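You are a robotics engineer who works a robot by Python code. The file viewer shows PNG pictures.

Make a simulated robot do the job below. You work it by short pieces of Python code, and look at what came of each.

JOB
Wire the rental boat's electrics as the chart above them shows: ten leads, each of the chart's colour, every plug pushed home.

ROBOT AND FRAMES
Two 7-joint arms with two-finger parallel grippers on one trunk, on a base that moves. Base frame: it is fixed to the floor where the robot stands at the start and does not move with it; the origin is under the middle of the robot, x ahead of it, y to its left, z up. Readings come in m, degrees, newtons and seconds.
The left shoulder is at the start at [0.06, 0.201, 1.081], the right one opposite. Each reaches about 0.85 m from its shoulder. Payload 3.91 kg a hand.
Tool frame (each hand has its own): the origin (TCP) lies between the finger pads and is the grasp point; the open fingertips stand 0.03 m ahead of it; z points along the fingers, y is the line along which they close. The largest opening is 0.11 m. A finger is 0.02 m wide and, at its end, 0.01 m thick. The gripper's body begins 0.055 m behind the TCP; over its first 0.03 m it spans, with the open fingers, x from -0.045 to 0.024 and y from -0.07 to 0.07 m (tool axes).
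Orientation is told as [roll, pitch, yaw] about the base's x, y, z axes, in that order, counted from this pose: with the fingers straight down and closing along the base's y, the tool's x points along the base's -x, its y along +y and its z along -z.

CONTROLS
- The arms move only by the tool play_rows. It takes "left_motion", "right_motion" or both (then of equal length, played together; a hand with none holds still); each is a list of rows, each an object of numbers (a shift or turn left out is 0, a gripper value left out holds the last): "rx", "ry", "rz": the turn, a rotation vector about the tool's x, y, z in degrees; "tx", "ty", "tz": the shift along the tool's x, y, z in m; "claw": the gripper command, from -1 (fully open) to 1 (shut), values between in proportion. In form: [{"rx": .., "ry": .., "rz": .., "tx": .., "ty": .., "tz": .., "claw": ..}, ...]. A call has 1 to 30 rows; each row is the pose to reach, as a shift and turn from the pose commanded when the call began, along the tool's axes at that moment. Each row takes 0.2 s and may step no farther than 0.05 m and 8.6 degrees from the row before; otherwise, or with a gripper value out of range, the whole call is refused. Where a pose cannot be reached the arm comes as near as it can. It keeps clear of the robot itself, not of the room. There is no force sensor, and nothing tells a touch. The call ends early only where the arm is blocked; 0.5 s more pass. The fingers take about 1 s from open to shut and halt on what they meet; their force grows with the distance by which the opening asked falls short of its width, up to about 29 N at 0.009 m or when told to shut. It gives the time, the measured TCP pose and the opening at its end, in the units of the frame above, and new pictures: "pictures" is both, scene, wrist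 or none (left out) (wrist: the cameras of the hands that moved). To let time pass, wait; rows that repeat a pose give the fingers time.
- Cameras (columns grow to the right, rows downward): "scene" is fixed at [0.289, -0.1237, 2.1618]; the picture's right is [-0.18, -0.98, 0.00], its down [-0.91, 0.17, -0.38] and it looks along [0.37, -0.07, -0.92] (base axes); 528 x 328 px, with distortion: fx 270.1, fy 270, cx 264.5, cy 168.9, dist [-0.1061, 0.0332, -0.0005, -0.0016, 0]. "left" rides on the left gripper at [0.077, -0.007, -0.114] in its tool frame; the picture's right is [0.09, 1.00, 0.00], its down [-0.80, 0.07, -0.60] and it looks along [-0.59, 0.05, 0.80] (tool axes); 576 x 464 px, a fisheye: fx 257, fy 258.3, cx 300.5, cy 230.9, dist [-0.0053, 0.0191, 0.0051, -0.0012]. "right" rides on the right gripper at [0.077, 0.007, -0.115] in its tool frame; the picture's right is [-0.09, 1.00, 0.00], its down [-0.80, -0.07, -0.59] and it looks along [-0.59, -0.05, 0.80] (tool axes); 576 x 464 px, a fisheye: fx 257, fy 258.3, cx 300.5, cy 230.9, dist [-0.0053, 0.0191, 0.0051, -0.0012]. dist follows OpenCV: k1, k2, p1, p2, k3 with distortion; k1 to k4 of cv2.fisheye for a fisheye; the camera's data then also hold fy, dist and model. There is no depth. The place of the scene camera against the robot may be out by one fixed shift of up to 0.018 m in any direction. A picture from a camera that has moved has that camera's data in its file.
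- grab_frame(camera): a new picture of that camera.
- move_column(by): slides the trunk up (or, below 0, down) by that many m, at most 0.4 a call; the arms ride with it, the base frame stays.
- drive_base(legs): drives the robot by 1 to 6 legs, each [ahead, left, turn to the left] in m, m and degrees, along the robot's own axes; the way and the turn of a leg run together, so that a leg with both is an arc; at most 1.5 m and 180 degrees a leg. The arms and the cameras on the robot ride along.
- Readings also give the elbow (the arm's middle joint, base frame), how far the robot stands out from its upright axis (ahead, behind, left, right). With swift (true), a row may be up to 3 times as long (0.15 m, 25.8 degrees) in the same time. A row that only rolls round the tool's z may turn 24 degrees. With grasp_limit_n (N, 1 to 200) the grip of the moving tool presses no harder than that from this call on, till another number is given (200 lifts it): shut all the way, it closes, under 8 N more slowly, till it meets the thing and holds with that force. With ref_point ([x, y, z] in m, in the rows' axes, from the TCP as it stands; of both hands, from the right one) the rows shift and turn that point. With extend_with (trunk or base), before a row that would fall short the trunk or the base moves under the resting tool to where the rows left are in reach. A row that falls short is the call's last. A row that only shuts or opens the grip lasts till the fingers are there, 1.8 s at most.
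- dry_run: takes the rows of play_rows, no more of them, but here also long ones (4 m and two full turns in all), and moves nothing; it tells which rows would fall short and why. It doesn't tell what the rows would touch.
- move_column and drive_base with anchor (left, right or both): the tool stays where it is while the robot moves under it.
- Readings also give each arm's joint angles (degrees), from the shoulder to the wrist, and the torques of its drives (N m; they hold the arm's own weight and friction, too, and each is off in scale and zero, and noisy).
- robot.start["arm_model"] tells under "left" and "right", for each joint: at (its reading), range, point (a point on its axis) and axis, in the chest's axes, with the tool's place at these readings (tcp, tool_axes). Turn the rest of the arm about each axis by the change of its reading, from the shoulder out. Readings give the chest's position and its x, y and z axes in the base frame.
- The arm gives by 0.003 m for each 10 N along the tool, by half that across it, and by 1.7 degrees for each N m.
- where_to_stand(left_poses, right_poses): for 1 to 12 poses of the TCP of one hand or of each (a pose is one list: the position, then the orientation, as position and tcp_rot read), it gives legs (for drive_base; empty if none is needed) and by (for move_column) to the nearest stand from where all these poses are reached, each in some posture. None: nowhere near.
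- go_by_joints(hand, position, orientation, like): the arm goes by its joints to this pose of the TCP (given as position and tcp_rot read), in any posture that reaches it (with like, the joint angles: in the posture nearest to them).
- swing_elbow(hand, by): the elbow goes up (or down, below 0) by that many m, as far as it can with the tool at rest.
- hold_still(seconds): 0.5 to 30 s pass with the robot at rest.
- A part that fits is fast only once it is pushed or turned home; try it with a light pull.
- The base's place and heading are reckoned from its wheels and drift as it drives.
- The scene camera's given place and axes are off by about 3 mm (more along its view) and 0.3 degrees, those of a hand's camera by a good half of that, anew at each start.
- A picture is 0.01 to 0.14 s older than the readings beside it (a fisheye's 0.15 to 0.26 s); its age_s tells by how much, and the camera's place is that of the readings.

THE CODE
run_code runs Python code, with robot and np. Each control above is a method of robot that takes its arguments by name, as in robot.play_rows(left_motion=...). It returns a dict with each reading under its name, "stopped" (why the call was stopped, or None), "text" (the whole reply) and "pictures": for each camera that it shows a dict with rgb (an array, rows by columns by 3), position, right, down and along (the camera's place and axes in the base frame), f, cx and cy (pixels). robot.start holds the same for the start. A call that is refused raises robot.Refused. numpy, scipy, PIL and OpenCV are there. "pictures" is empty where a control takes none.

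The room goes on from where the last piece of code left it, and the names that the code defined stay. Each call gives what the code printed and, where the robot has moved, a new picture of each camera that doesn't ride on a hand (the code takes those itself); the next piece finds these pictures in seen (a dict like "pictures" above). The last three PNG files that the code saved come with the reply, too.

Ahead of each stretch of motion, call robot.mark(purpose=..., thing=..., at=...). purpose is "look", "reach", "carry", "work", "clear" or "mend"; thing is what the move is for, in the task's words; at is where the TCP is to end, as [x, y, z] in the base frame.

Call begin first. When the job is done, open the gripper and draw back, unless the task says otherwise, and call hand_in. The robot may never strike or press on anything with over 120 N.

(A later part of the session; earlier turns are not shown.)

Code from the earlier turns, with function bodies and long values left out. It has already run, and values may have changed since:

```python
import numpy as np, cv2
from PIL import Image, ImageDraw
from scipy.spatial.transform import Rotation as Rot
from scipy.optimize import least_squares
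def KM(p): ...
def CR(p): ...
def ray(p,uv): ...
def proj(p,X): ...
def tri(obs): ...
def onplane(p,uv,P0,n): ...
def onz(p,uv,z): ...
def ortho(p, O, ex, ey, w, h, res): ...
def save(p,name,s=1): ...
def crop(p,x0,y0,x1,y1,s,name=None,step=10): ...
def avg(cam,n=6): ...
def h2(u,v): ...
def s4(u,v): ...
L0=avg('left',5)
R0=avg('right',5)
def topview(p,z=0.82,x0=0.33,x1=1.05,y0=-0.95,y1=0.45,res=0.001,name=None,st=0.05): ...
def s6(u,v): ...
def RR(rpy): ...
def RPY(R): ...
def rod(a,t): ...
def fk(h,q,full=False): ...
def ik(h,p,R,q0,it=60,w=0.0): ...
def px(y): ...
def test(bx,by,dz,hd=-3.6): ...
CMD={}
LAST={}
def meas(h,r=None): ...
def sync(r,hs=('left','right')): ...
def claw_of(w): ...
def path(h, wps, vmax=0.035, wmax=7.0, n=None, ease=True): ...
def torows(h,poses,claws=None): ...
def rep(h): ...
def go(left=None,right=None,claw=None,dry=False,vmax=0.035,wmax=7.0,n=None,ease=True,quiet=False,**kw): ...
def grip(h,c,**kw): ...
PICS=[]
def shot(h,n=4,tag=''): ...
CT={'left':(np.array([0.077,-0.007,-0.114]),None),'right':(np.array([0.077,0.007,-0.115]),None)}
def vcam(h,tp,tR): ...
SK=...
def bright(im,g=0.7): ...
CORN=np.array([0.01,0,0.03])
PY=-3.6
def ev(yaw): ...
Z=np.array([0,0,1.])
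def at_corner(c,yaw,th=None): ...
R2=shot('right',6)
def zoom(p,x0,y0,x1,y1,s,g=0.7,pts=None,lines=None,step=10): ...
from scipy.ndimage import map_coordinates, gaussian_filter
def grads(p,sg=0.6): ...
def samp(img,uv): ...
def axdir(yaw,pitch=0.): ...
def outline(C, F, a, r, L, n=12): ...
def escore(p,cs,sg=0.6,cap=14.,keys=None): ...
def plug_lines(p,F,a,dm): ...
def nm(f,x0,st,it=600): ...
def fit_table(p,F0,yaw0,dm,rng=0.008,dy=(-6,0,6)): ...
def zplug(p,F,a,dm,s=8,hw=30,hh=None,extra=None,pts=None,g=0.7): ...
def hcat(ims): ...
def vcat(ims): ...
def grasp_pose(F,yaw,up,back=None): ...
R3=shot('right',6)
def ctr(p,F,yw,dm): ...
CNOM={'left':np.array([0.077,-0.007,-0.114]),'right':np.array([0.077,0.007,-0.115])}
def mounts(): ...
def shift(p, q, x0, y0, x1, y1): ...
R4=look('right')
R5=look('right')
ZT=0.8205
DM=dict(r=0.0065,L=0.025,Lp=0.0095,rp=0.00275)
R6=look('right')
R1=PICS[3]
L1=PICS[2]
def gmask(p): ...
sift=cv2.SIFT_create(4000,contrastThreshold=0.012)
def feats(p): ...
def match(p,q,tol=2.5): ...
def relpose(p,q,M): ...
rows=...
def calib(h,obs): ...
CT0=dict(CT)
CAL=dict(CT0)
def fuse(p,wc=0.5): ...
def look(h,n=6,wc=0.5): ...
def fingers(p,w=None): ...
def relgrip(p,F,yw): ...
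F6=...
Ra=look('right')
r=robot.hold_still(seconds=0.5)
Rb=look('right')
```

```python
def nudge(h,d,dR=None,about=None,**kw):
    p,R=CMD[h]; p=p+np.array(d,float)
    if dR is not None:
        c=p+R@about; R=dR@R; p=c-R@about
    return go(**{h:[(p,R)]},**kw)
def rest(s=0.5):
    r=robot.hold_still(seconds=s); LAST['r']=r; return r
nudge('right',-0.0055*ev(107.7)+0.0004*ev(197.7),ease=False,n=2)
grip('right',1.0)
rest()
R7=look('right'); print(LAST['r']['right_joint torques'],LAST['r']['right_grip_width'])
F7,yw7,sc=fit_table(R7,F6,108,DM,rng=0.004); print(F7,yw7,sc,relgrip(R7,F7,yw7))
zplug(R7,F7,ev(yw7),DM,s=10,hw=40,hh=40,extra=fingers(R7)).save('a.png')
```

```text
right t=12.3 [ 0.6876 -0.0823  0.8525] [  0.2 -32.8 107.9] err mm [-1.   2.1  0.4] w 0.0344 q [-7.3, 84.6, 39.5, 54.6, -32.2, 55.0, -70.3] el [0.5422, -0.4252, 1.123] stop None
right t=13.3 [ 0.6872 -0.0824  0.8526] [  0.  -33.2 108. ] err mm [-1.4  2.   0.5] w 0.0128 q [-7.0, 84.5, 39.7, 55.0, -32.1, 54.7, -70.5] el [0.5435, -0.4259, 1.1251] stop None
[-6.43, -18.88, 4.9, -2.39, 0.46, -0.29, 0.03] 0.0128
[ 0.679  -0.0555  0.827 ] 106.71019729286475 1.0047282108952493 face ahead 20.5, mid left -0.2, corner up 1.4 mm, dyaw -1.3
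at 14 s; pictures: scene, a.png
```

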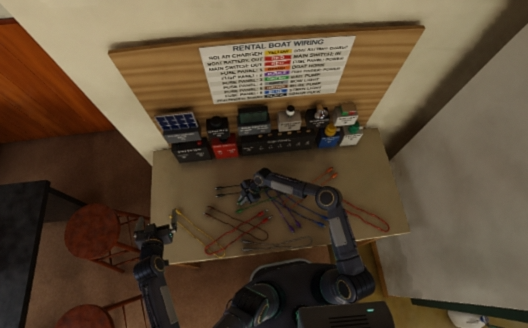

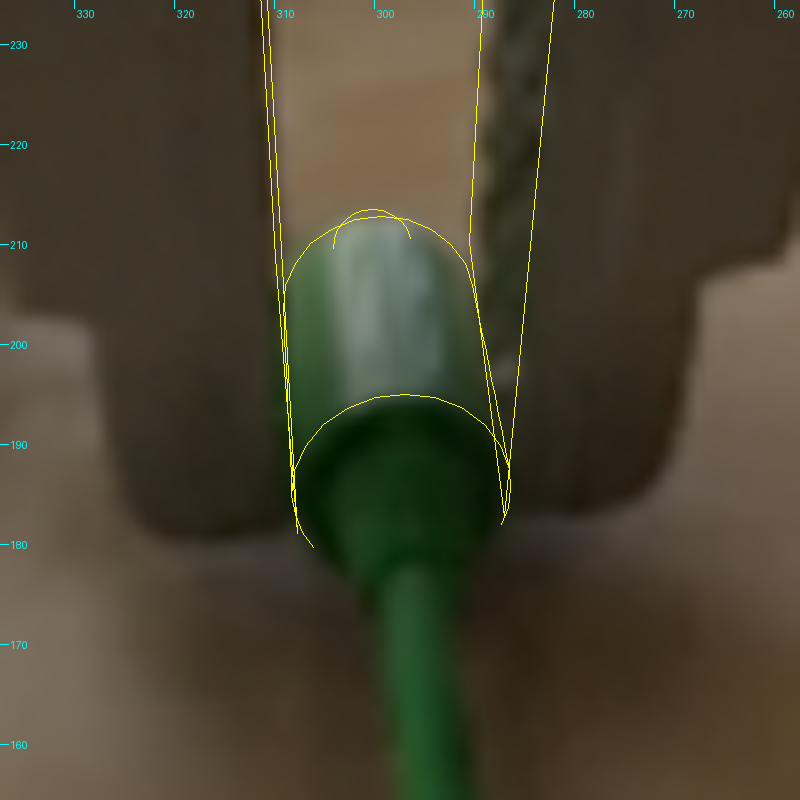

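```python
nP=ev(PY); lP=np.cross(Z,nP)
def in_tool(p,F,a):
    t,M=p['tool']; return M.T@(F-t),M.T@a
HELD={}
Ft,at_=in_tool(R7,F7,ev(108)); Ft[1]=0; HELD['right']=dict(F=Ft,dm=DM,ref=R7,th=33.); print(Ft,at_)
def face_at(h,P,yaw=None,th=None):
    R=RR([0,-(th or HELD[h]['th']),PY if yaw is None else yaw]); return np.array(P)-R@HELD[h]['F'],R
p0,R0_=CMD['right']
S=np.array(SK['f3'])+[0,0,0.003]
wps=[(p0+[0,0,0.05],R0_),face_at('right',[0.78,-0.20,0.92],50),face_at('right',S-0.06*nP)]
go(right=wps,dry=True)
robot.mark(purpose='carry',thing='green lead, first plug, to fuse panel 3',at=wps[-1][0].tolist())
go(right=wps); rest()
R8=look('right'); print(shift(R7,R8,290,175,308,210))
save(R8['rgb'][::-1,::-1],'a.png',2)
def held_lines(p):
    h=p['hand']; t,M=p['tool']; H=HELD[h]; a=RR([0,-H['th'],0]).T@[1,0,0]
    return plug_lines(p,t+M@H['F'],M@a,H['dm'])
zoom(R8,220,160,380,265,8,lines=held_lines(R8),pts=[proj(R8,np.array(SK[k])+[0,0,.003]) for k in ('f2','f3','f4')]).save('b.png')
```

```text
[-0.01   0.     0.037] [-0.8368 -0.0005  0.5475]
19 rows: every row is in reach
right t=18.2 [ 0.8348 -0.3152  0.9058] [  0.  -33.   -3.6] err mm [-0.5  1.3  0.2] w 0.0128 q [-27.3, 64.7, -22.9, 70.5, -24.6, 22.9, 40.1] el [0.4843, -0.3713, 1.2669] stop None
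(array([-22.5895,   1.2886], dtype=float32), 0.753)
at 19 s; pictures: scene, a.png, b.png
```

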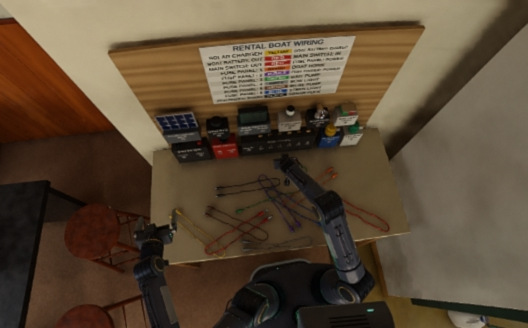

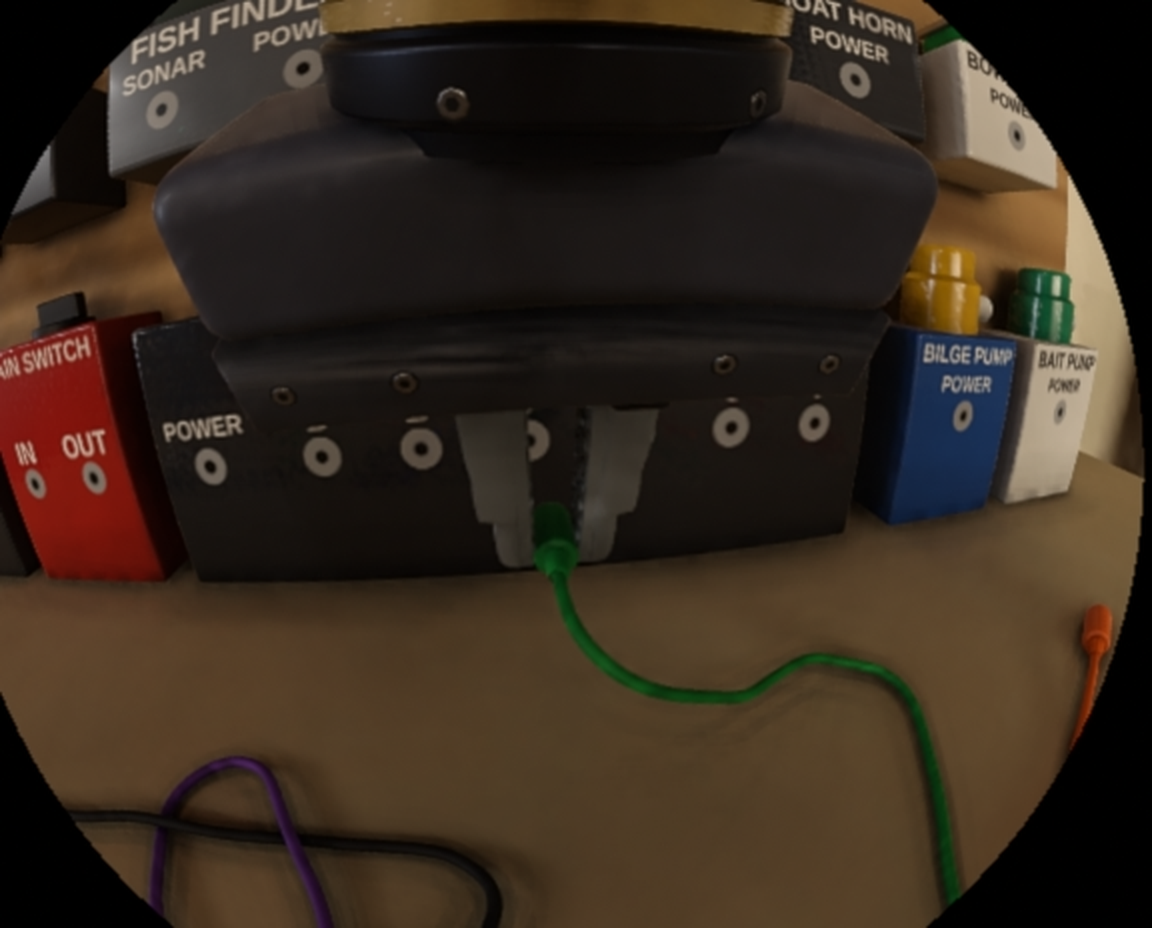

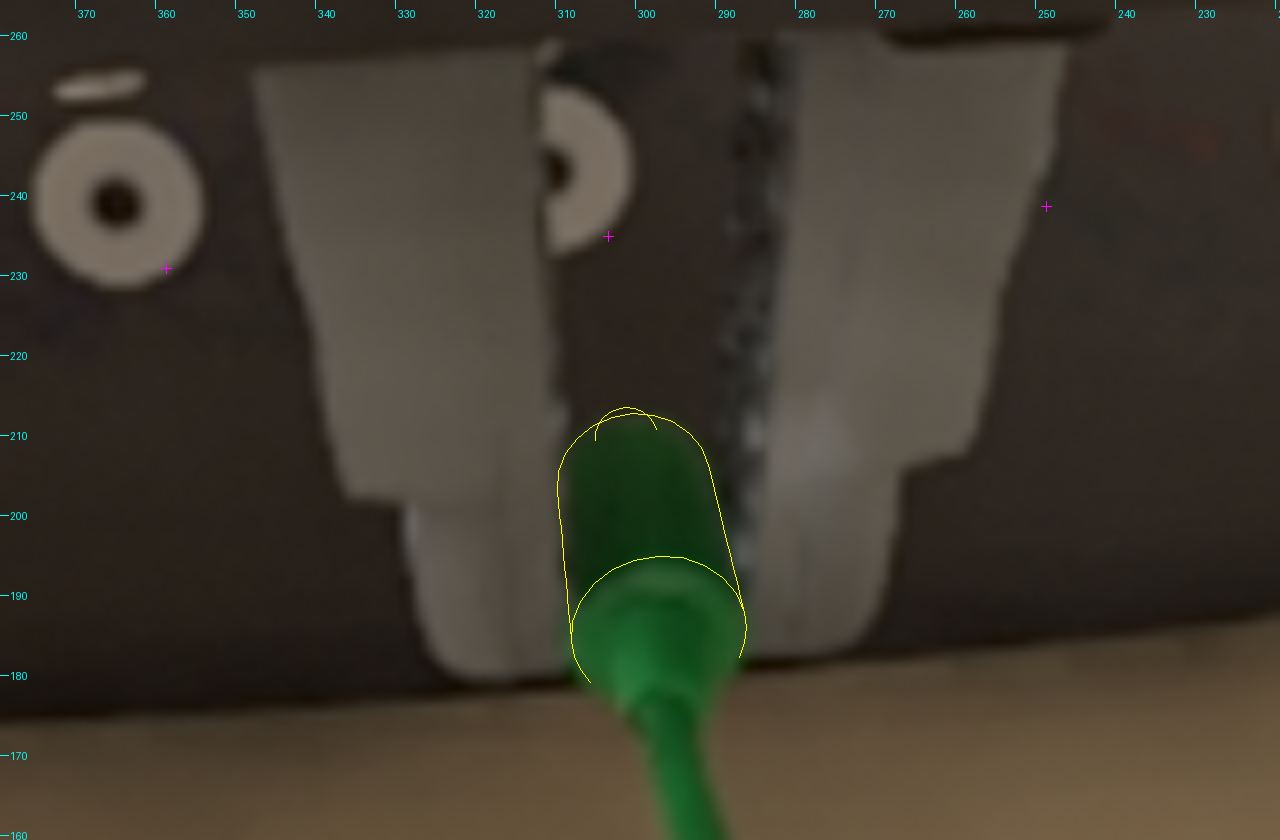

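```python
lib6=r'''
def circ(S,r,n=48):
    f=np.linspace(0,2*np.pi,n+1); return S+r*(np.outer(np.cos(f),lP)+np.outer(np.sin(f),Z))
BODY={'right':np.array([(128,268),(200,265),(282,260),(400,251),(452,248),(468,290),(497,368),(485,392),(425,425),(420,464),(175,464),(178,425),(118,395),(104,370),(128,305)]),
      'left':np.array([(135,243),(200,249),(300,257),(410,264),(465,262),(474,305),(501,375),(490,392),(425,425),(420,464),(180,464),(183,422),(110,385),(93,355),(118,290)])}
def occl(p,held=True):
    m=np.zeros((464,576),np.uint8); cv2.circle(m,(300,231),290,255,-1); m=255-m
    cv2.fillPoly(m,[BODY[p['hand']]],255); t,M=p['tool']; w=p['w']
    for s in (1,-1):
        for z0,z1,th in ((0.0,0.03,0.0115),(-0.055,0.0105,0.0155)):
            X=np.array([[x,s*(w/2+y),z] for x in (-.01,.01) for y in (0,th) for z in (z0,z1)])
            cv2.fillConvexPoly(m,cv2.convexHull(proj(p,X@M.T+t).round().astype(np.int32)),255)
    if held and HELD.get(p['hand']):
        cv2.fillConvexPoly(m,cv2.convexHull(np.vstack(held_lines(p)).round().astype(np.int32)),255)
    return cv2.dilate(m,np.ones((3,3),np.uint8))
def ringscore(p,S,rs,m,sg=0.6):
    G=grads(p,sg); tot=0; cnt=0
    for r,wt in rs:
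        u=proj(p,circ(S,r)); t=np.diff(u,axis=0); l=np.linalg.norm(t,axis=1); M=(u[1:]+u[:-1])/2; N=np.c_[t[:,1],-t[:,0]]/l[:,None]
        ok=(M[:,0]>1)&(M[:,0]<574)&(M[:,1]>1)&(M[:,1]<462)
        vis=ok*(1-samp(m[...,None],M)[:,0]/255.)
        g=samp(G,M); e=np.linalg.norm(g[:,:3]*N[:,:1]+g[:,3:]*N[:,1:],axis=1)
        tot+=wt*np.sum(vis*np.sqrt(e+1)); cnt+=wt*vis.sum()
    return tot/(cnt+3),cnt/(48*sum(w for _,w in rs))
RO=0.009; RH=0.003
def fit_ring(p,S,rng=0.01,ro=None,rh=None,m=None,free=False):
    m=occl(p) if m is None else m; S=np.array(S,float); rs=[(ro or RO,1.0),(rh or RH,0.6)]
    f=lambda x,sg:-ringscore(p,S+x[0]*lP+x[1]*Z,rs,m,sg)[0]
    g=np.arange(-rng,rng+1e-6,0.001); c=min([(f((i,j),0.9),(i,j)) for i in g for j in g])
    x,v=nm(lambda x:f(x,0.6),c[1],[.0005,.0005])
    if free:
        y,v=nm(lambda x:-ringscore(p,S+x[0]*lP+x[1]*Z,[(x[2],1),(x[3],.6)],m)[0],[x[0],x[1],rs[0][0],rs[1][0]],[.0003]*4); x=y; rs=[(y[2],1),(y[3],.6)]
    S2=S+x[0]*lP+x[1]*Z
    return S2,-v,ringscore(p,S2,rs,m)[1],[r for r,_ in rs]
def zring(p,S,rs=None,hw=16,s=5,txt=''):
    u=proj(p,S).round().astype(int); x0=int(np.clip(u[0]-hw,0,576-2*hw)); y0=int(np.clip(u[1]-hw,0,464-2*hw))
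    im=zoom(p,x0,y0,x0+2*hw,y0+2*hw,s,lines=[proj(p,circ(S,r)) for r in (rs or (RO,RH))],step=1000)
    ImageDraw.Draw(im).text((2,2),txt,fill='cyan'); return im
'''
open('lib6.py','w').write(lib6); exec(lib6)
L3=look('left')
ims=[]; OBS=[]
def survey(p,keys,d=(0,0,0),rng=0.01,free=True,held=True):
    m=occl(p,held)
    for k in keys:
        S,sc,vis,rs=fit_ring(p,np.array(SK[k])+d,rng=rng,m=m,free=free)
        print(p['id'],k,S,'sc %.1f vis %.2f'%(sc,vis),np.round(np.array(rs)*1e3,2)); ims.append(zring(p,S,rs,txt='%d %s'%(p['id'],k))); OBS.append([p,k,proj(p,S)])
survey(R8,['swI','swO','fP','f1','f2','f3','f5','f6','bilge','bait','fiL','fiR','horn','bow'],d=[0,0.005,0.008])
survey(L3,['batL','batR','swI','swO','fP','f1','solar','puck','fiL','fiR'],d=[0,0.005,0.008])
vcat([hcat(ims[i:i+8]) for i in range(0,len(ims),8)]).save('a.png')
save(np.hstack([R7['rgb'][::-1,::-1],L3['rgb'][::-1,::-1]]),'b.png',1.4)
```

```text
13 swI [ 0.9432 -0.006   0.888 ] sc 7.0 vis 1.00 [9.97 3.29]
13 swO [ 0.9395 -0.0658  0.8881] sc 7.1 vis 1.00 [9.69 3.05]
13 fP [ 0.9338 -0.155   0.8882] sc 7.5 vis 1.00 [9.7  3.22]
13 f1 [ 0.9297 -0.2193  0.8882] sc 6.9 vis 1.00 [9.68 2.79]
13 f2 [ 0.9268 -0.2674  0.8882] sc 6.7 vis 1.00 [9.59 2.85]
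13 f3 [ 0.9237 -0.3155  0.8883] sc 6.2 vis 0.40 [9.43 2.92]
13 f5 [ 0.9177 -0.4108  0.8884] sc 7.0 vis 1.00 [9.54 2.67]
13 f6 [ 0.9147 -0.4583  0.8885] sc 7.1 vis 1.00 [9.5  2.63]
13 bilge [ 0.9075 -0.574   0.8885] sc 6.9 vis 1.00 [9.47 2.48]
13 bait [ 0.8999 -0.6934  0.8887] sc 5.7 vis 1.00 [8.02 3.02]
13 fiL [ 0.934  -0.1524  1.0656] sc 5.7 vis 1.00 [9.49 2.97]
13 fiR [ 0.9293 -0.2258  1.0657] sc 5.8 vis 0.37 [8.13 1.65]
13 horn [ 0.9132 -0.4824  1.0637] sc 7.3 vis 1.00 [9.38 2.83]
13 bow [ 0.9049 -0.6154  1.0645] sc 6.7 vis 1.00 [ 1.08 -1.25]
14 batL [0.9553 0.1863 0.8888] sc 7.0 vis 1.00 [9.89 2.97]
14 batR [0.9497 0.0965 0.8889] sc 6.9 vis 1.00 [9.9  2.78]
14 swI [ 0.9434 -0.003   0.8897] sc 6.2 vis 1.00 [10.01  2.85]
14 swO [ 0.9397 -0.0625  0.8901] sc 6.1 vis 1.00 [9.82 3.08]
14 fP [ 0.934  -0.1512  0.8909] sc 6.3 vis 1.00 [10.03  3.09]
14 f1 [ 0.93   -0.2152  0.891 ] sc 5.3 vis 1.00 [9.51 2.94]
14 solar [0.9525 0.1416 1.0687] sc 5.7 vis 1.00 [9.39 2.8 ]
14 puck [ 0.9422 -0.0226  1.0695] sc 6.9 vis 1.00 [9.78 2.66]
14 fiL [ 0.9342 -0.1478  1.0702] sc 5.6 vis 1.00 [9.81 3.18]
14 fiR [ 0.9295 -0.2228  1.0705] sc 5.2 vis 1.00 [9.77 3.16]
at 19 s; pictures: a.png, b.png
```

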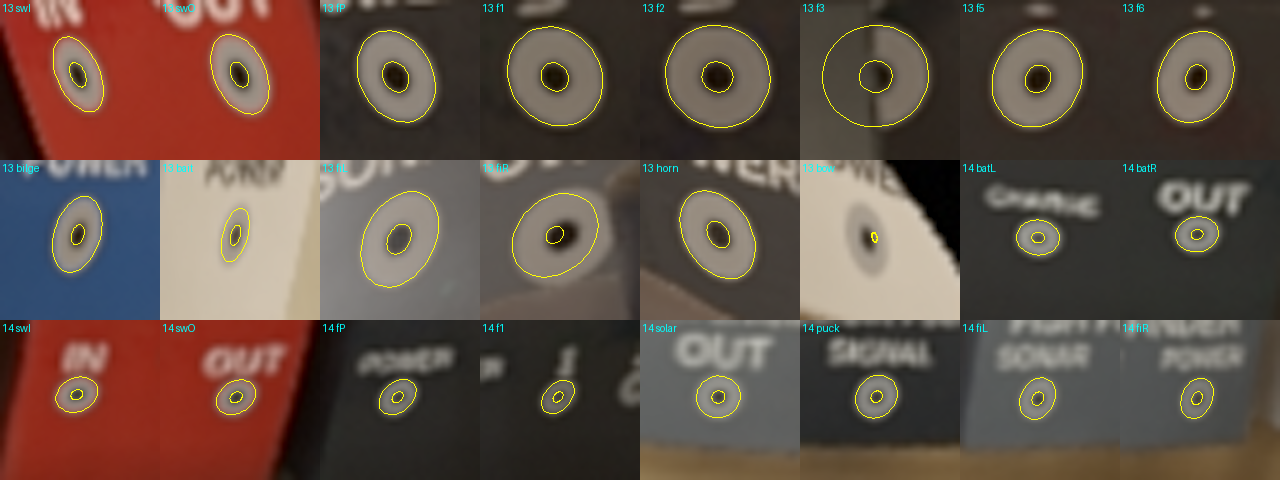

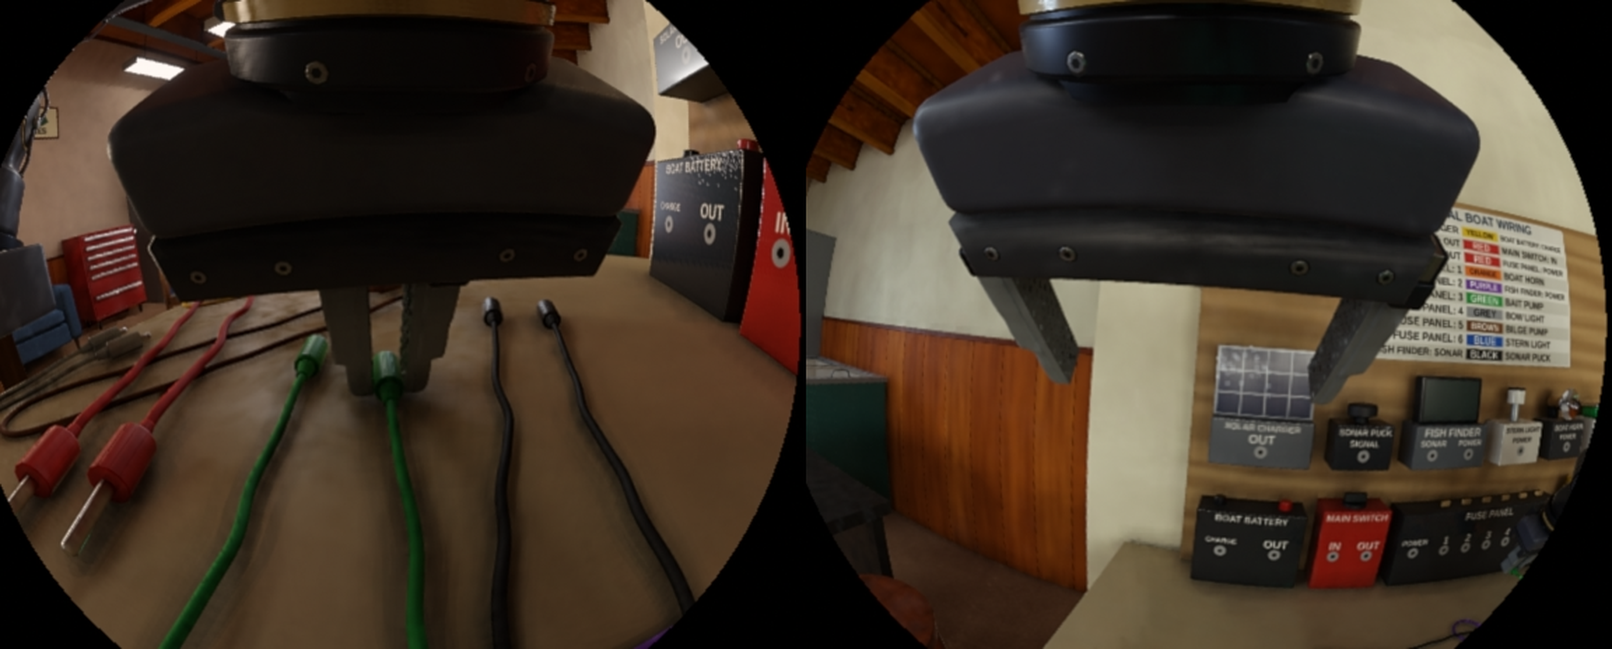

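```python
RO=0.0098
OBS=[o for o in OBS if not (o[0] is R8 and o[1] in('fiR','bow'))]
for o in OBS:
    if o[0] is L3: SK[o[1]]=onplane(L3,o[2],[0.925,-0.3,0],nP)
ims=[]
survey(R8,['bow','bait'],d=[0,0.02,0.005],free=False)
SK['f2']=np.array([0.9268,-0.2674,0.888]);SK['f3']=np.array([0.9237,-0.3155,0.888]);SK['f4']=np.array([0.9207,-0.363,0.888]);SK['stern']=np.array([0.921,-0.355,1.069]);SK['horn']=np.array([0.9132,-0.485,1.069])
survey(L3,['f2','f3','f4','stern','horn'],free=False)
survey(R7,['batL','batR','swI'],rng=0.02,free=False)
survey(R1,['batL','batR','swI','swO','solar','puck'],rng=0.015,free=False,held=False)
SK['bait']=np.array([0.8999,-0.71,0.885]); SK['bow']=np.array([0.9049,-0.627,1.067])
survey(L1,['bait','bow'],rng=0.015,free=False,held=False)
vcat([hcat(ims[i:i+9]) for i in range(0,len(ims),9)]).save('a.png')
```

```text
13 bow [ 0.9042 -0.6111  1.0629] sc 5.8 vis 0.83 [9.8 3. ]
13 bait [ 0.8991 -0.6917  0.889 ] sc 5.4 vis 1.00 [9.8 3. ]
14 f2 [ 0.927  -0.2639  0.8915] sc 5.2 vis 1.00 [9.8 3. ]
14 f3 [ 0.9239 -0.3118  0.8918] sc 5.0 vis 1.00 [9.8 3. ]
14 f4 [ 0.9209 -0.3598  0.8921] sc 5.2 vis 1.00 [9.8 3. ]
14 stern [ 0.9215 -0.347   1.0709] sc 4.9 vis 1.00 [9.8 3. ]
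14 horn [ 0.9135 -0.4803  1.0711] sc 4.9 vis 1.00 [9.8 3. ]
12 batL [0.9563 0.1983 0.8866] sc 5.9 vis 1.00 [9.8 3. ]
12 batR [0.9505 0.1058 0.8869] sc 7.3 vis 1.00 [9.8 3. ]
12 swI [0.9441 0.0041 0.8869] sc 7.1 vis 0.72 [9.8 3. ]
3 batL [0.9559 0.1915 0.881 ] sc 5.6 vis 1.00 [9.8 3. ]
3 batR [0.9499 0.095  0.8821] sc 5.0 vis 1.00 [9.8 3. ]
3 swI [ 0.9438 -0.0013  0.9061] sc 5.2 vis 1.00 [9.8 3. ]
3 swO [ 0.9407 -0.051   0.9022] sc 5.2 vis 0.81 [9.8 3. ]
3 solar [0.9536 0.1547 1.0819] sc 4.0 vis 1.00 [9.8 3. ]
3 puck [ 0.9424 -0.0235  1.0651] sc 5.8 vis 1.00 [9.8 3. ]
2 bait [ 0.9003 -0.7035  0.8864] sc 5.1 vis 1.00 [9.8 3. ]
2 bow [ 0.9054 -0.6192  1.0663] sc 5.3 vis 1.00 [9.8 3. ]
at 19 s; pictures: a.png
```

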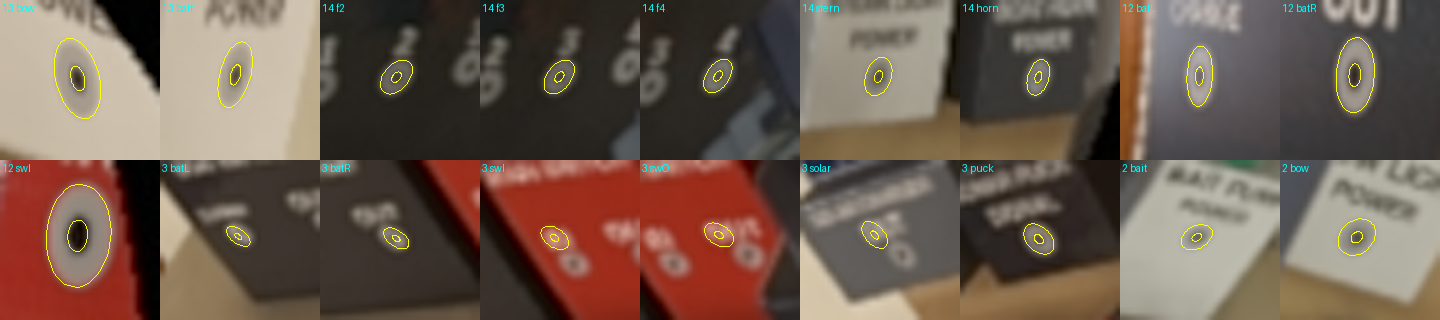

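```python
OBS=[o for o in OBS if not (o[0] is R1 and o[1] in('swI','swO','solar'))]
d={}
for o in OBS: d[(o[0]['id'],o[1])]=o
OBS=list(d.values())
KEYS=list(SK.keys()); UP=['solar','puck','fiL','fiR','stern','horn','bow']
def adjust(OBS,verbose=True):
    global nP,lP,PY
    ps=list({o[0]['id']:o[0] for o in OBS}.values()); idx={p['id']:i for i,p in enumerate(ps)}
    X0=np.array([SK[k] for k in KEYS],float); nk=len(KEYS)
    def unpack(x): return X0+x[:3*nk].reshape(-1,3)*1e-3,x[3*nk:3*nk+4],x[3*nk+4:3*nk+16].reshape(2,6),x[3*nk+16:].reshape(-1,6)
    def cam(p,e,c):
        t,M=p['tool']; M=Rot.from_rotvec(e[3:],degrees=True).as_matrix()@M; t=t+e[:3]*1e-3
        ct,cR=CAL[p['hand']]; W=M@cR@Rot.from_rotvec(c[3:],degrees=True).as_matrix()
        return dict(p,position=t+M@(ct+c[:3]*1e-3),right=W[:,0],down=W[:,1],along=W[:,2])
    up=np.array([k in UP for k in KEYS])
    def f(x):
        X,g,c,e=unpack(x); n=ev(-3.6+g[0]); res=[]
        cs=[cam(p,e[i],c[int(p['hand']=='right')]) for i,p in enumerate(ps)]
        for i,p in enumerate(ps):
            oo=[o for o in OBS if o[0] is p]
            res.append(((proj(cs[i],X[[KEYS.index(o[1]) for o in oo]])-np.array([o[2] for o in oo]))/0.2).ravel())
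        res.append((((X-[0.925,-0.3,0])@n)*1e3-g[1])/0.3)
        res.append((X[:,2]*1e3-np.where(up,1065+g[3],885+g[2]))/0.3)
        res.append((c[:,:3]/np.array([[CSIG['left']],[CSIG['right']]])).ravel()); res.append((c[:,3:]/0.15).ravel())
        res.append((e[:,:3]/0.7).ravel()); res.append((e[:,3:]/0.1).ravel())
        return np.concatenate(res)
    r=least_squares(f,np.zeros(3*nk+16+6*len(ps)),loss='soft_l1'); X,g,c,e=unpack(r.x)
    sd=np.sqrt(np.diag(np.linalg.inv(r.jac.T@r.jac)))
    if verbose:
        print('plane',g,sd[3*nk:3*nk+4],'rms px',np.sqrt(np.mean(r.fun[:2*len(OBS)]**2))*0.2); print(c); print([p['id'] for p in ps]); print(e.round(2))
        for k,x in zip(KEYS,X): print(k,x,'%.1f'%((x-X[KEYS.index('f1')])@np.cross(Z,ev(-3.6+g[0]))*1e3))
    return X,g,c,e
CSIG={'left':1.7,'right':0.7}
X,g,c,e=adjust(OBS)
```

```text
plane [0.4379 1.0255 2.2074 2.6732] [0.1322 1.2293 2.0146 1.8019] rms px 0.10801944928640231
[[ 1.2671  1.0312 -1.7631 -0.0152 -0.041   0.017 ]
 [ 2.4411  0.2803 -1.4853 -0.0988  0.0136  0.0147]]
[13, 14, 12, 3, 2]
[[-0.46  0.22  0.08 -0.09 -0.    0.01]
 [-0.21  0.22 -0.39  0.08  0.07 -0.01]
 [ 0.29 -0.76 -0.02 -0.01  0.01 -0.02]
 [ 0.11  0.17  0.05  0.06 -0.05 -0.03]
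 [ 0.23 -0.07  0.24 -0.05 -0.09  0.04]]
batL [0.953  0.1876 0.8872] 405.3
batR [0.948  0.0974 0.8872] 315.0
swI [ 0.9424 -0.0022  0.8872] 215.2
swO [ 0.9391 -0.0623  0.8873] 155.0
fP [ 0.9342 -0.1521  0.8872] 65.1
f1 [ 0.9306 -0.2171  0.8872] 0.0
f2 [ 0.9279 -0.2661  0.8872] -49.1
f3 [ 0.9252 -0.3151  0.8872] -98.2
f4 [ 0.9225 -0.3638  0.8872] -147.0
f5 [ 0.9198 -0.413   0.8872] -196.2
f6 [ 0.9171 -0.4619  0.8872] -245.2
bilge [ 0.9105 -0.5817  0.8872] -365.2
bait [ 0.9035 -0.7066  0.8872] -490.3
solar [0.9505 0.1426 1.0676] 360.2
puck [ 0.9414 -0.0225  1.0677] 194.9
fiL [ 0.9344 -0.1489  1.0677] 68.3
fiR [ 0.9302 -0.2248  1.0677] -7.7
stern [ 0.9232 -0.3512  1.0677] -134.3
horn [ 0.9158 -0.4869  1.0675] -270.2
bow [ 0.9082 -0.6219  1.0677] -405.5
at 19 s; pictures: none, as the robot has not moved
```

```python
PY=-3.6+g[0]; nP=ev(PY); lP=np.cross(Z,nP)
SK={k:x.copy() for k,x in zip(KEYS,X)}
for k in SK: SK[k][2]=1.0677 if k in UP else 0.8872
lib7=r'''
def grads(p,sg=0.6):
    k='gl%.1f'%sg
    if k not in p:
        a=(p['f32']/255)**2.2; b=gaussian_filter(a.mean(2),2.5)[...,None]+0.004; s=130/b**0.55
        p[k]=np.concatenate([gaussian_filter(a,(sg,sg,0),order=(0,1,0))*s,gaussian_filter(a,(sg,sg,0),order=(1,0,0))*s],2).astype(np.float32)
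    return p[k]
FILLED=set()
def setpose(p,t,M):
    ct,cR=CAL[p['hand']]; W=M@cR; q=dict(p); q.update(tool=(t,M),position=t+M@ct,right=W[:,0],down=W[:,1],along=W[:,2]); return q
BIAS={'left':np.zeros(3),'right':np.zeros(3)}
def pnp(p,target=None,rng=0.004,held=True,show=None,skip=(),verbose=True):
    h=p['hand']; t,M=p['tool']; t=t+BIAS[h]; q=setpose(p,t,M); grads(q); grads(q,0.9); m=occl(q,held); obs=[]; ims=[]
    for k,S in SK.items():
        if k in skip or k in FILLED: continue
        d=S-q['position']; D=np.linalg.norm(d)
        if D>0.55 or d@nP/D<0.3 or d@q['along']/D<0.3: continue
        if ringscore(q,S,[(RO,1),(RH,.6)],m)[1]<(0.15 if k==target else 0.6): continue
        S2,sc,vis,_=fit_ring(q,S,rng=rng*(1 if D<0.3 else 1.4),m=m)
        if sc<3.0 or vis<0.15: continue
        obs.append((k,proj(q,S2),0.15 if vis>0.9 else 0.3 if vis>0.5 else 0.5,sc,vis)); ims.append(zring(q,S2,txt=k))
    def pose(x): return setpose(q,t+x[:3]*1e-3,Rot.from_rotvec(x[3:],degrees=True).as_matrix()@M)
    def f(x):
        c=pose(x); return np.concatenate([(proj(c,SK[o[0]])-o[1])/o[2] for o in obs]+[x[:3]/2.0,x[3:]/0.2])
    r=least_squares(f,np.zeros(6),loss='soft_l1'); c=pose(r.x); sd=np.sqrt(np.diag(np.linalg.inv(r.jac.T@r.jac)))
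    c['obs']=obs; c['ims']=ims; c['dpose']=c['tool'][0]-p['tool'][0]
    if verbose: print('pnp d',(c['dpose']*1e3).round(1),r.x[3:].round(2),'sd',sd[:3].round(1),' '.join('%s(%.1f,%.1f)'%(o[0],*(o[1]-proj(c,SK[o[0]]))) for o in obs))
    return c
def offset(c,k,verbose=True):
    t,M=c['tool']; H=HELD[c['hand']]; F=t+M@H['F']; a=M@RR([0,-H['th'],0]).T@[1,0,0]; d=F-SK[k]
    o=np.array([d@nP,d@lP,d[2]]); ang=np.degrees([np.arctan2(a@lP,a@nP),np.arcsin(a[2])])
    if verbose: print('face-socket (in,left,up) mm',(o*1e3).round(2),'yaw,pitch',ang.round(2))
    return o,ang
def nlz(v): return v[0]*nP+v[1]*lP+v[2]*Z
def align(c,k,depth,lat=0.,up=0.,rot=True,**kw):
    h=c['hand']; o,ang=offset(c,k,False); dR=None
    if rot: dR=Rot.from_rotvec(-ang[0]*Z+ang[1]*lP,degrees=True).as_matrix()
    return nudge(h,nlz(np.array([depth,lat,up])-o),dR,HELD[h]['F'],**kw)
def zheld(c,k,s=8,x0=255,x1=345,y0=165,y1=245):
    ls=held_lines(c) if HELD.get(c['hand']) else []
    return zoom(c,x0,y0,x1,y1,s,lines=ls+[proj(c,circ(SK[k],r)) for r in (RO,RH)])
'''
open('lib7.py','w').write(lib7); exec(lib7)
# refit held plug with linear-light edges
def fit_held(p,free=(0,),verbose=True,keys=None):
    h=p['hand']; H=HELD[h]; t,M=p['tool']; B=RR([0,-H['th'],0]).T; dm=H['dm']; C=np.array(p['position'])
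    def f(x):
        v=np.zeros(6); v[list(free)]=x
        a=M@B@axdir(0,v[3]); F=t+M@(H['F']+B@v[:3]*1e-3)
        return -escore(p,outline(C,F,a,dm['r']+v[4]*1e-3,dm['L']+v[5]*1e-3),keys=keys)
    x,v=nm(f,np.zeros(len(free)),[0.5]*len(free))
    if verbose: print('held fit',free,x.round(2),'sc %.2f (from %.2f)'%(-v,-f(np.zeros(len(free)))))
    return x
for p in (R7,R8):
    fit_held(p,(0,1)); fit_held(p,(0,1,4,5))
c8=pnp(R8,'f3'); offset(c8,'f3'); BIAS['right']=c8['dpose']
robot.mark(purpose='carry',thing='green lead, first plug, to fuse panel 3',at=face_at('right',SK['f3']-0.015*nP)[0].tolist())
align(c8,'f3',-0.015,vmax=0.02); rest()
R9=look('right'); c9=pnp(R9,'f3'); offset(c9,'f3'); fit_held(R9,(0,1)); fit_held(R9,(0,1,4,5))
zheld(c9,'f3').save('a.png'); hcat(c9['ims']).save('b.png'); print(LAST['r']['right_joint torques'])
```

```text
held fit (0, 1) [ 0.33 -0.27] sc 0.77 (from 0.74)
held fit (0, 1, 4, 5) [ 0.52 -0.27 -0.09  0.15] sc 0.77 (from 0.74)
held fit (0, 1) [-0.99  0.11] sc 0.82 (from 0.79)
held fit (0, 1, 4, 5) [-0.52  0.09  0.21  0.98] sc 0.84 (from 0.79)
pnp d [-3.2  0.7  0.3] [-0.09 -0.09  0.01] sd [0.1 0.1 0.1] swI(-0.0,-0.0) swO(0.1,0.0) fP(0.0,0.0) f1(0.0,-0.0) f2(0.0,-0.0) f3(0.5,0.1) f5(-0.0,0.1) f6(0.1,0.0) bilge(-0.0,0.0) bait(-0.0,0.0) fiL(-0.0,-0.0) horn(-0.1,-0.2) bow(0.0,0.0)
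face-socket (in,left,up) mm [-65.25  -4.32  -7.17] yaw,pitch [-0.46 -0.01]
right t=20.2 [ 0.8852 -0.3145  0.9125] [ -0.1 -32.8  -2.9] err mm [-0.5  0.7 -0.3] w 0.0128 q [-21.2, 70.1, -17.5, 53.9, -23.0, 32.2, 33.0] el [0.5061, -0.3867, 1.2247] stop None
pnp d [-3.6  0.9  0.2] [-0.06 -0.07 -0.05] sd [0.1 0.1 0.1] swO(0.1,0.0) fP(-0.0,0.0) f1(0.0,-0.0) f2(0.1,-0.0) f3(0.6,-0.0) f4(-0.2,0.1) f5(0.0,-0.0) f6(0.0,0.0) bilge(-0.0,0.0) bait(-0.0,0.1) fiR(-0.0,-0.1) horn(-0.1,-0.1)
face-socket (in,left,up) mm [-15.37  -0.59   0.17] yaw,pitch [ 0.07 -0.1 ]
held fit (0, 1) [-1.23  0.01] sc 0.88 (from 0.83)
held fit (0, 1, 4, 5) [-0.21  0.06  0.03  1.29] sc 0.89 (from 0.83)
[-6.76, -19.74, 0.0, -5.93, -0.17, -0.62, 0.05]
at 21 s; pictures: scene, a.png, b.png
```

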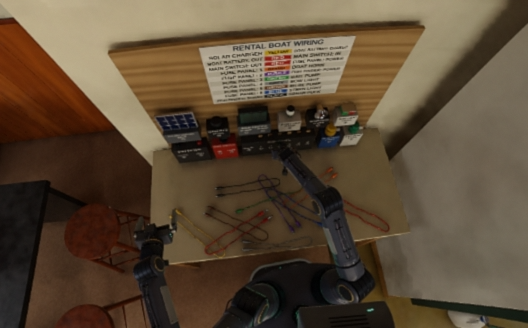

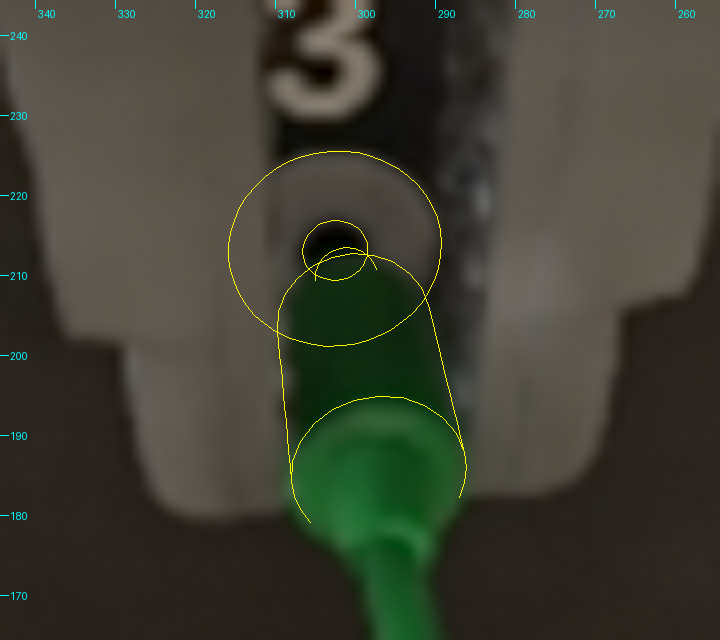

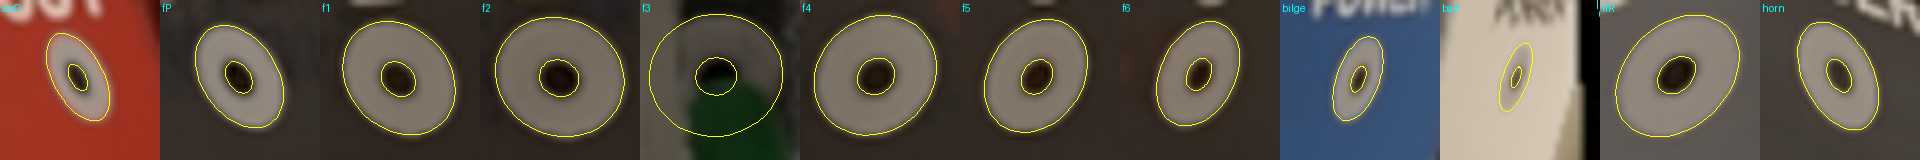

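```python
def steer(c,k,depths,lat=0.,up=0.,rot=True,vmax=0.004,**kw):
    h=c['hand']; o,ang=offset(c,k,False); p,R=CMD[h]; Fh=HELD[h]['F']; F=p+R@Fh
    if rot: R=Rot.from_rotvec(-ang[0]*Z+ang[1]*lP,degrees=True).as_matrix()@R
    P=[(F+nlz(np.array([d,lat,up])-o)-R@Fh,R) for d in depths]
    r=robot.play_rows(**{h+'_motion':torows(h,P)},**kw); LAST['r']=r
    if r['stopped']: print('STOPPED',r['text']); sync(r,[h])
    else: CMD[h]=P[-1]
    rep(h); return r
def tq(h): return np.array(LAST['r'][h+'_joint torques'])
def force(h,t1,t0):
    q=LAST['r'][h+'_joint angles']; x,R,P,A=fk(h,q,True); x=x+R@HELD[h]['F'] if HELD.get(h) else x
    J=np.cross(A,x-P); w=1/np.array([.4,.4,.3,.3,.1,.1,.05])
    F=np.linalg.lstsq(J*w[:,None],(t1-t0)*w,rcond=None)[0]; return np.array([F@nP,F@lP,F[2]]).round(1)
t0=tq('right')
robot.mark(purpose='work',thing='green lead, first plug, into fuse panel 3',at=face_at('right',SK['f3'])[0].tolist())
steer(c9,'f3',[-0.013,-0.011,-0.009,-0.0065]); rest()
R10=look('right'); c10=pnp(R10,'f3'); offset(c10,'f3'); fit_held(R10,(0,1)); print(tq('right'),force('right',tq('right'),t0))
print('plug shift',shift(R9,R10,287,176,309,200))
zheld(c10,'f3').save('a.png')
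```

```text
right t=21.8 [ 0.8882 -0.3136  0.9126] [ -0.3 -31.6  -2.9] err mm [-6.3  1.5  0.1] w 0.0128 q [-20.3, 71.3, -16.3, 50.7, -22.4, 35.1, 31.5] el [0.5117, -0.389, 1.2205] stop None
pnp d [-5.3  0.9  1. ] [-0.07 -0.08 -0.08] sd [0.1 0.1 0.1] swO(-0.0,-0.0) fP(-0.0,-0.0) f1(-0.1,-0.0) f2(0.2,0.0) f3(0.5,-0.2) f4(-0.1,0.0) f5(0.1,-0.1) f6(0.0,0.0) bilge(-0.1,0.1) bait(-0.0,0.1) fiR(-0.0,0.1) horn(0.0,-0.1)
face-socket (in,left,up) mm [-13.48   0.43  -0.43] yaw,pitch [ 0.01 -1.28]
held fit (0, 1) [-1.23  0.06] sc 0.84 (from 0.79)
[ -5.29 -22.78  -1.58 -10.94  -1.02  -3.56   0.03] [17.2  1.  -1.3]
plug shift (array([0.0434, 0.0052], dtype=float32), 0.986)
at 22 s; pictures: scene, a.png
```

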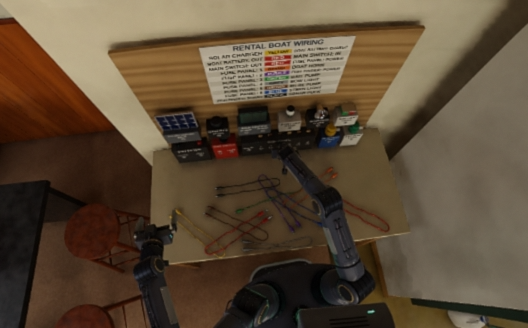

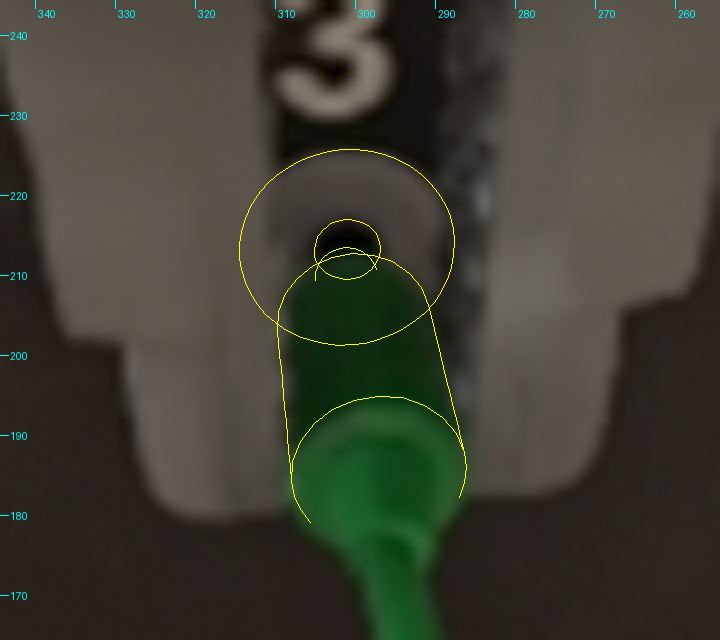

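```python
robot.mark(purpose='mend',thing='green lead, first plug: ease off the face',at=face_at('right',SK['f3']-0.015*nP)[0].tolist())
nudge('right',-0.008*nP,ease=False,n=2); rest()
R11=look('right'); c11=pnp(R11,'f3'); offset(c11,'f3'); print(force('right',tq('right'),t0))
hcat([zoom(R2,450,120,515,170,9,g=0.6),zoom(R7,455,190,525,235,9,g=0.6)]).save('a.png')
def tz(p,c,z=0.827,hw=0.035,res=0.0002): return bright(topview(p,z=z,x0=c[0]-hw,x1=c[0]+hw,y0=c[1]-hw,y1=c[1]+hw,res=res,st=0.01),0.6)
vcat([hcat([tz(L1,(0.66,-0.055)),tz(L1,(0.50,-0.31)),tz(L1,(0.465,-0.06)),tz(R1,(0.515,-0.455))]),hcat([tz(R2,(0.66,-0.055)),tz(R0,(0.50,-0.31)),tz(L0,(0.465,-0.06)),tz(R0,(0.515,-0.455))])]).save('b.png')
zoom(R11,280,190,325,235,16,g=0.5).save('c.png')
```

```text
right t=23.5 [ 0.8852 -0.3133  0.9131] [ -0.3 -32.9  -3. ] err mm [-1.3  1.3  0.6] w 0.0128 q [-21.2, 70.3, -17.5, 53.5, -22.9, 32.3, 32.9] el [0.5063, -0.3848, 1.2264] stop None
pnp d [-2.9  0.7 -0.2] [-0.04 -0.08 -0.  ] sd [0.1 0.1 0.1] swO(0.0,-0.1) fP(-0.0,0.1) f1(0.0,-0.0) f2(0.1,0.0) f3(0.8,0.0) f4(-0.1,0.1) f5(0.0,-0.1) f6(0.0,0.1) bilge(-0.1,0.0) bait(-0.0,0.0) fiR(-0.0,-0.0) horn(-0.1,-0.1)
face-socket (in,left,up) mm [-14.52  -0.13  -0.2 ] yaw,pitch [ 0.07 -0.1 ]
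[ 0.2  0.  -0.3]
at 24 s; pictures: scene, a.png, b.png, c.png
```

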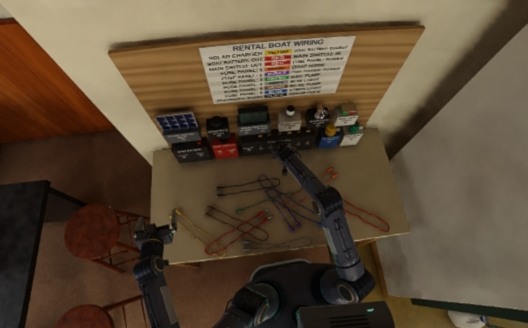

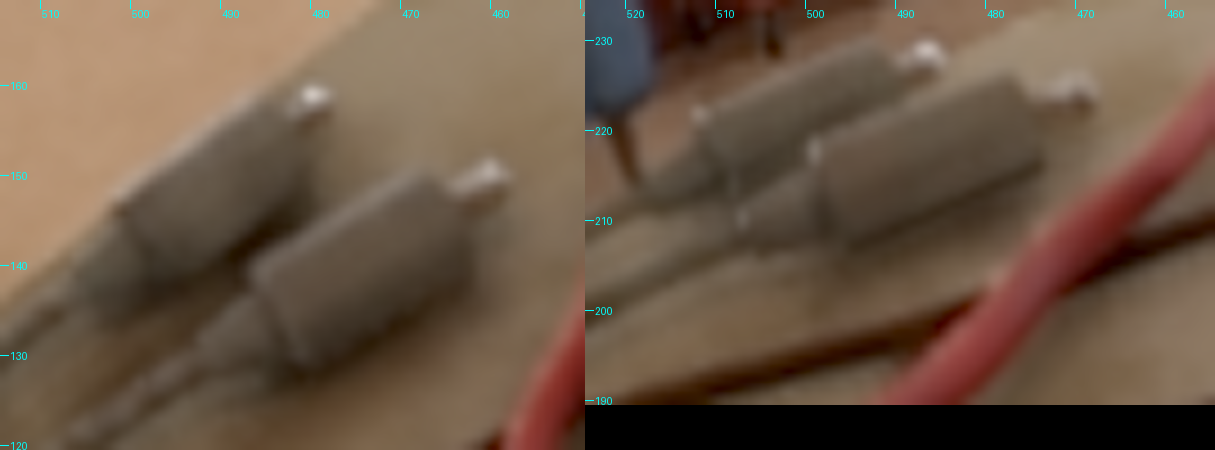

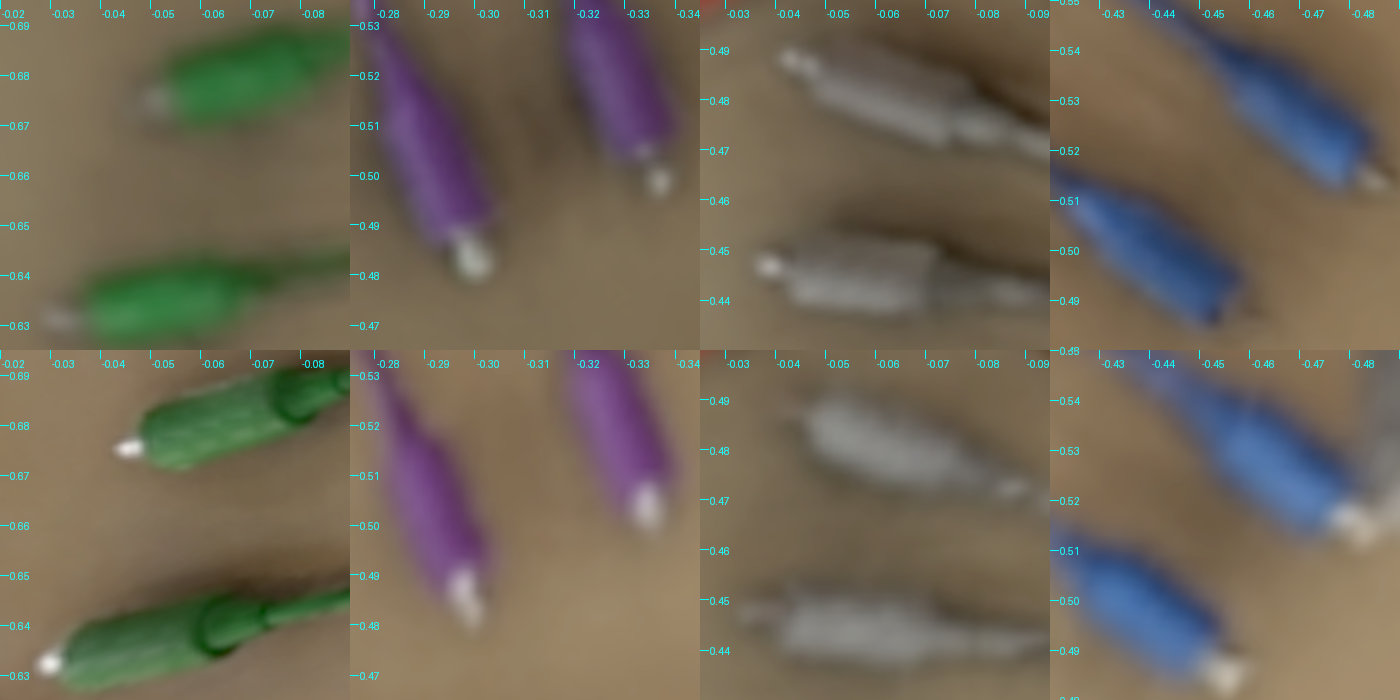

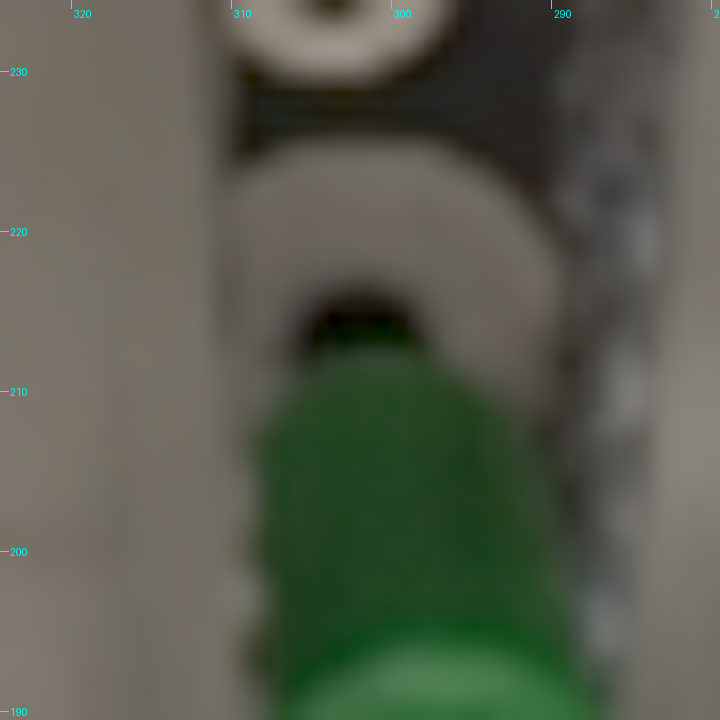

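```python
def capsule_lines(p,F,a,dm):
    C=np.array(p['position']); ls=[proj(p,c) for c in outline(C,F,a,dm['r'],dm['L']).values()]
    T=F+a*(dm['Lp']-dm['rp']); d=(C-T)/np.linalg.norm(C-T); e1=np.cross(d,Z); e1/=np.linalg.norm(e1); e2=np.cross(d,e1); f=np.linspace(0,2*np.pi,20)
    ls.append(proj(p,T+dm['rp']*(np.outer(np.cos(f),e1)+np.outer(np.sin(f),e2))))
    return ls
plug_lines=capsule_lines
ims=[]
for p in (R7,R2):
  for F0,yaw in (([0.485,-0.047,0.827],72),([0.447,-0.042,0.827],85)):
    dm=dict(r=0.0065,L=0.026,Lp=0.012,rp=0.002)
    F,yw,sc=fit_table(p,np.array(F0),yaw,dm,rng=0.009); C=p['position']
    x,fv=nm(lambda x:-escore(p,outline(C,np.array([x[0],x[1],F[2]]),ev(x[2]),x[3],x[4])),[F[0],F[1],yw,dm['r'],dm['L']],[.0005,.0005,2,.0004,.001])
    print(x,fv); ims.append(zplug(p,np.array([x[0],x[1],F[2]]),ev(x[2]),dict(dm,r=x[3],L=x[4]),hw=25,hh=20,s=12,g=0.6))
vcat([hcat(ims[:2]),hcat(ims[2:])]).save('a.png')
def edge_z(c,k0,a,b):
    zs=np.arange(0.810,0.832,0.0001); out=[]
    for z in zs:
        X=SK[k0]+np.outer(np.linspace(a,b,30),lP); X[:,2]=z; out.append(escore(c,{'e':X}))
    return zs[np.argmax(out)]
for c_ in (c8,c9): print('bottom edge z',edge_z(c_,'f1',-0.02,0.08),edge_z(c_,'f6',-0.02,0.05),edge_z(c_,'swO',0,0.06),edge_z(c_,'bilge',-0.03,0.03))
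B_=BIAS['right']; BIAS['right']=np.zeros(3); c7=pnp(R7,rng=0.01); BIAS['right']=B_
print(edge_z(c7,'batR',-0.02,0.12))
zoom(c8,20,150,200,290,6).save('b.png')
```

```text
[ 0.4959 -0.0541 62.9317  0.0067  0.0262] -0.9046454883907483
[ 0.4415 -0.0327 94.4568  0.0059  0.0232] -1.1047515741966585
[ 0.491  -0.0497 54.8519  0.0043  0.0269] -0.936264151006623
[ 0.4508 -0.0412 84.8181  0.0062  0.0254] -1.1743842574458554
bottom edge z 0.8183999999999991 0.8185999999999991 0.8208999999999989 0.8189999999999991
bottom edge z 0.8189999999999991 0.819099999999999 0.8209999999999988 0.819399999999999
pnp d [ 0.9 -3.3 -0.4] [ 0.15  0.02 -0.  ] sd [1.7 2.  1. ] batL(-0.1,-0.1) batR(0.1,0.1)
0.8180999999999992
at 24 s; pictures: a.png, b.png
```

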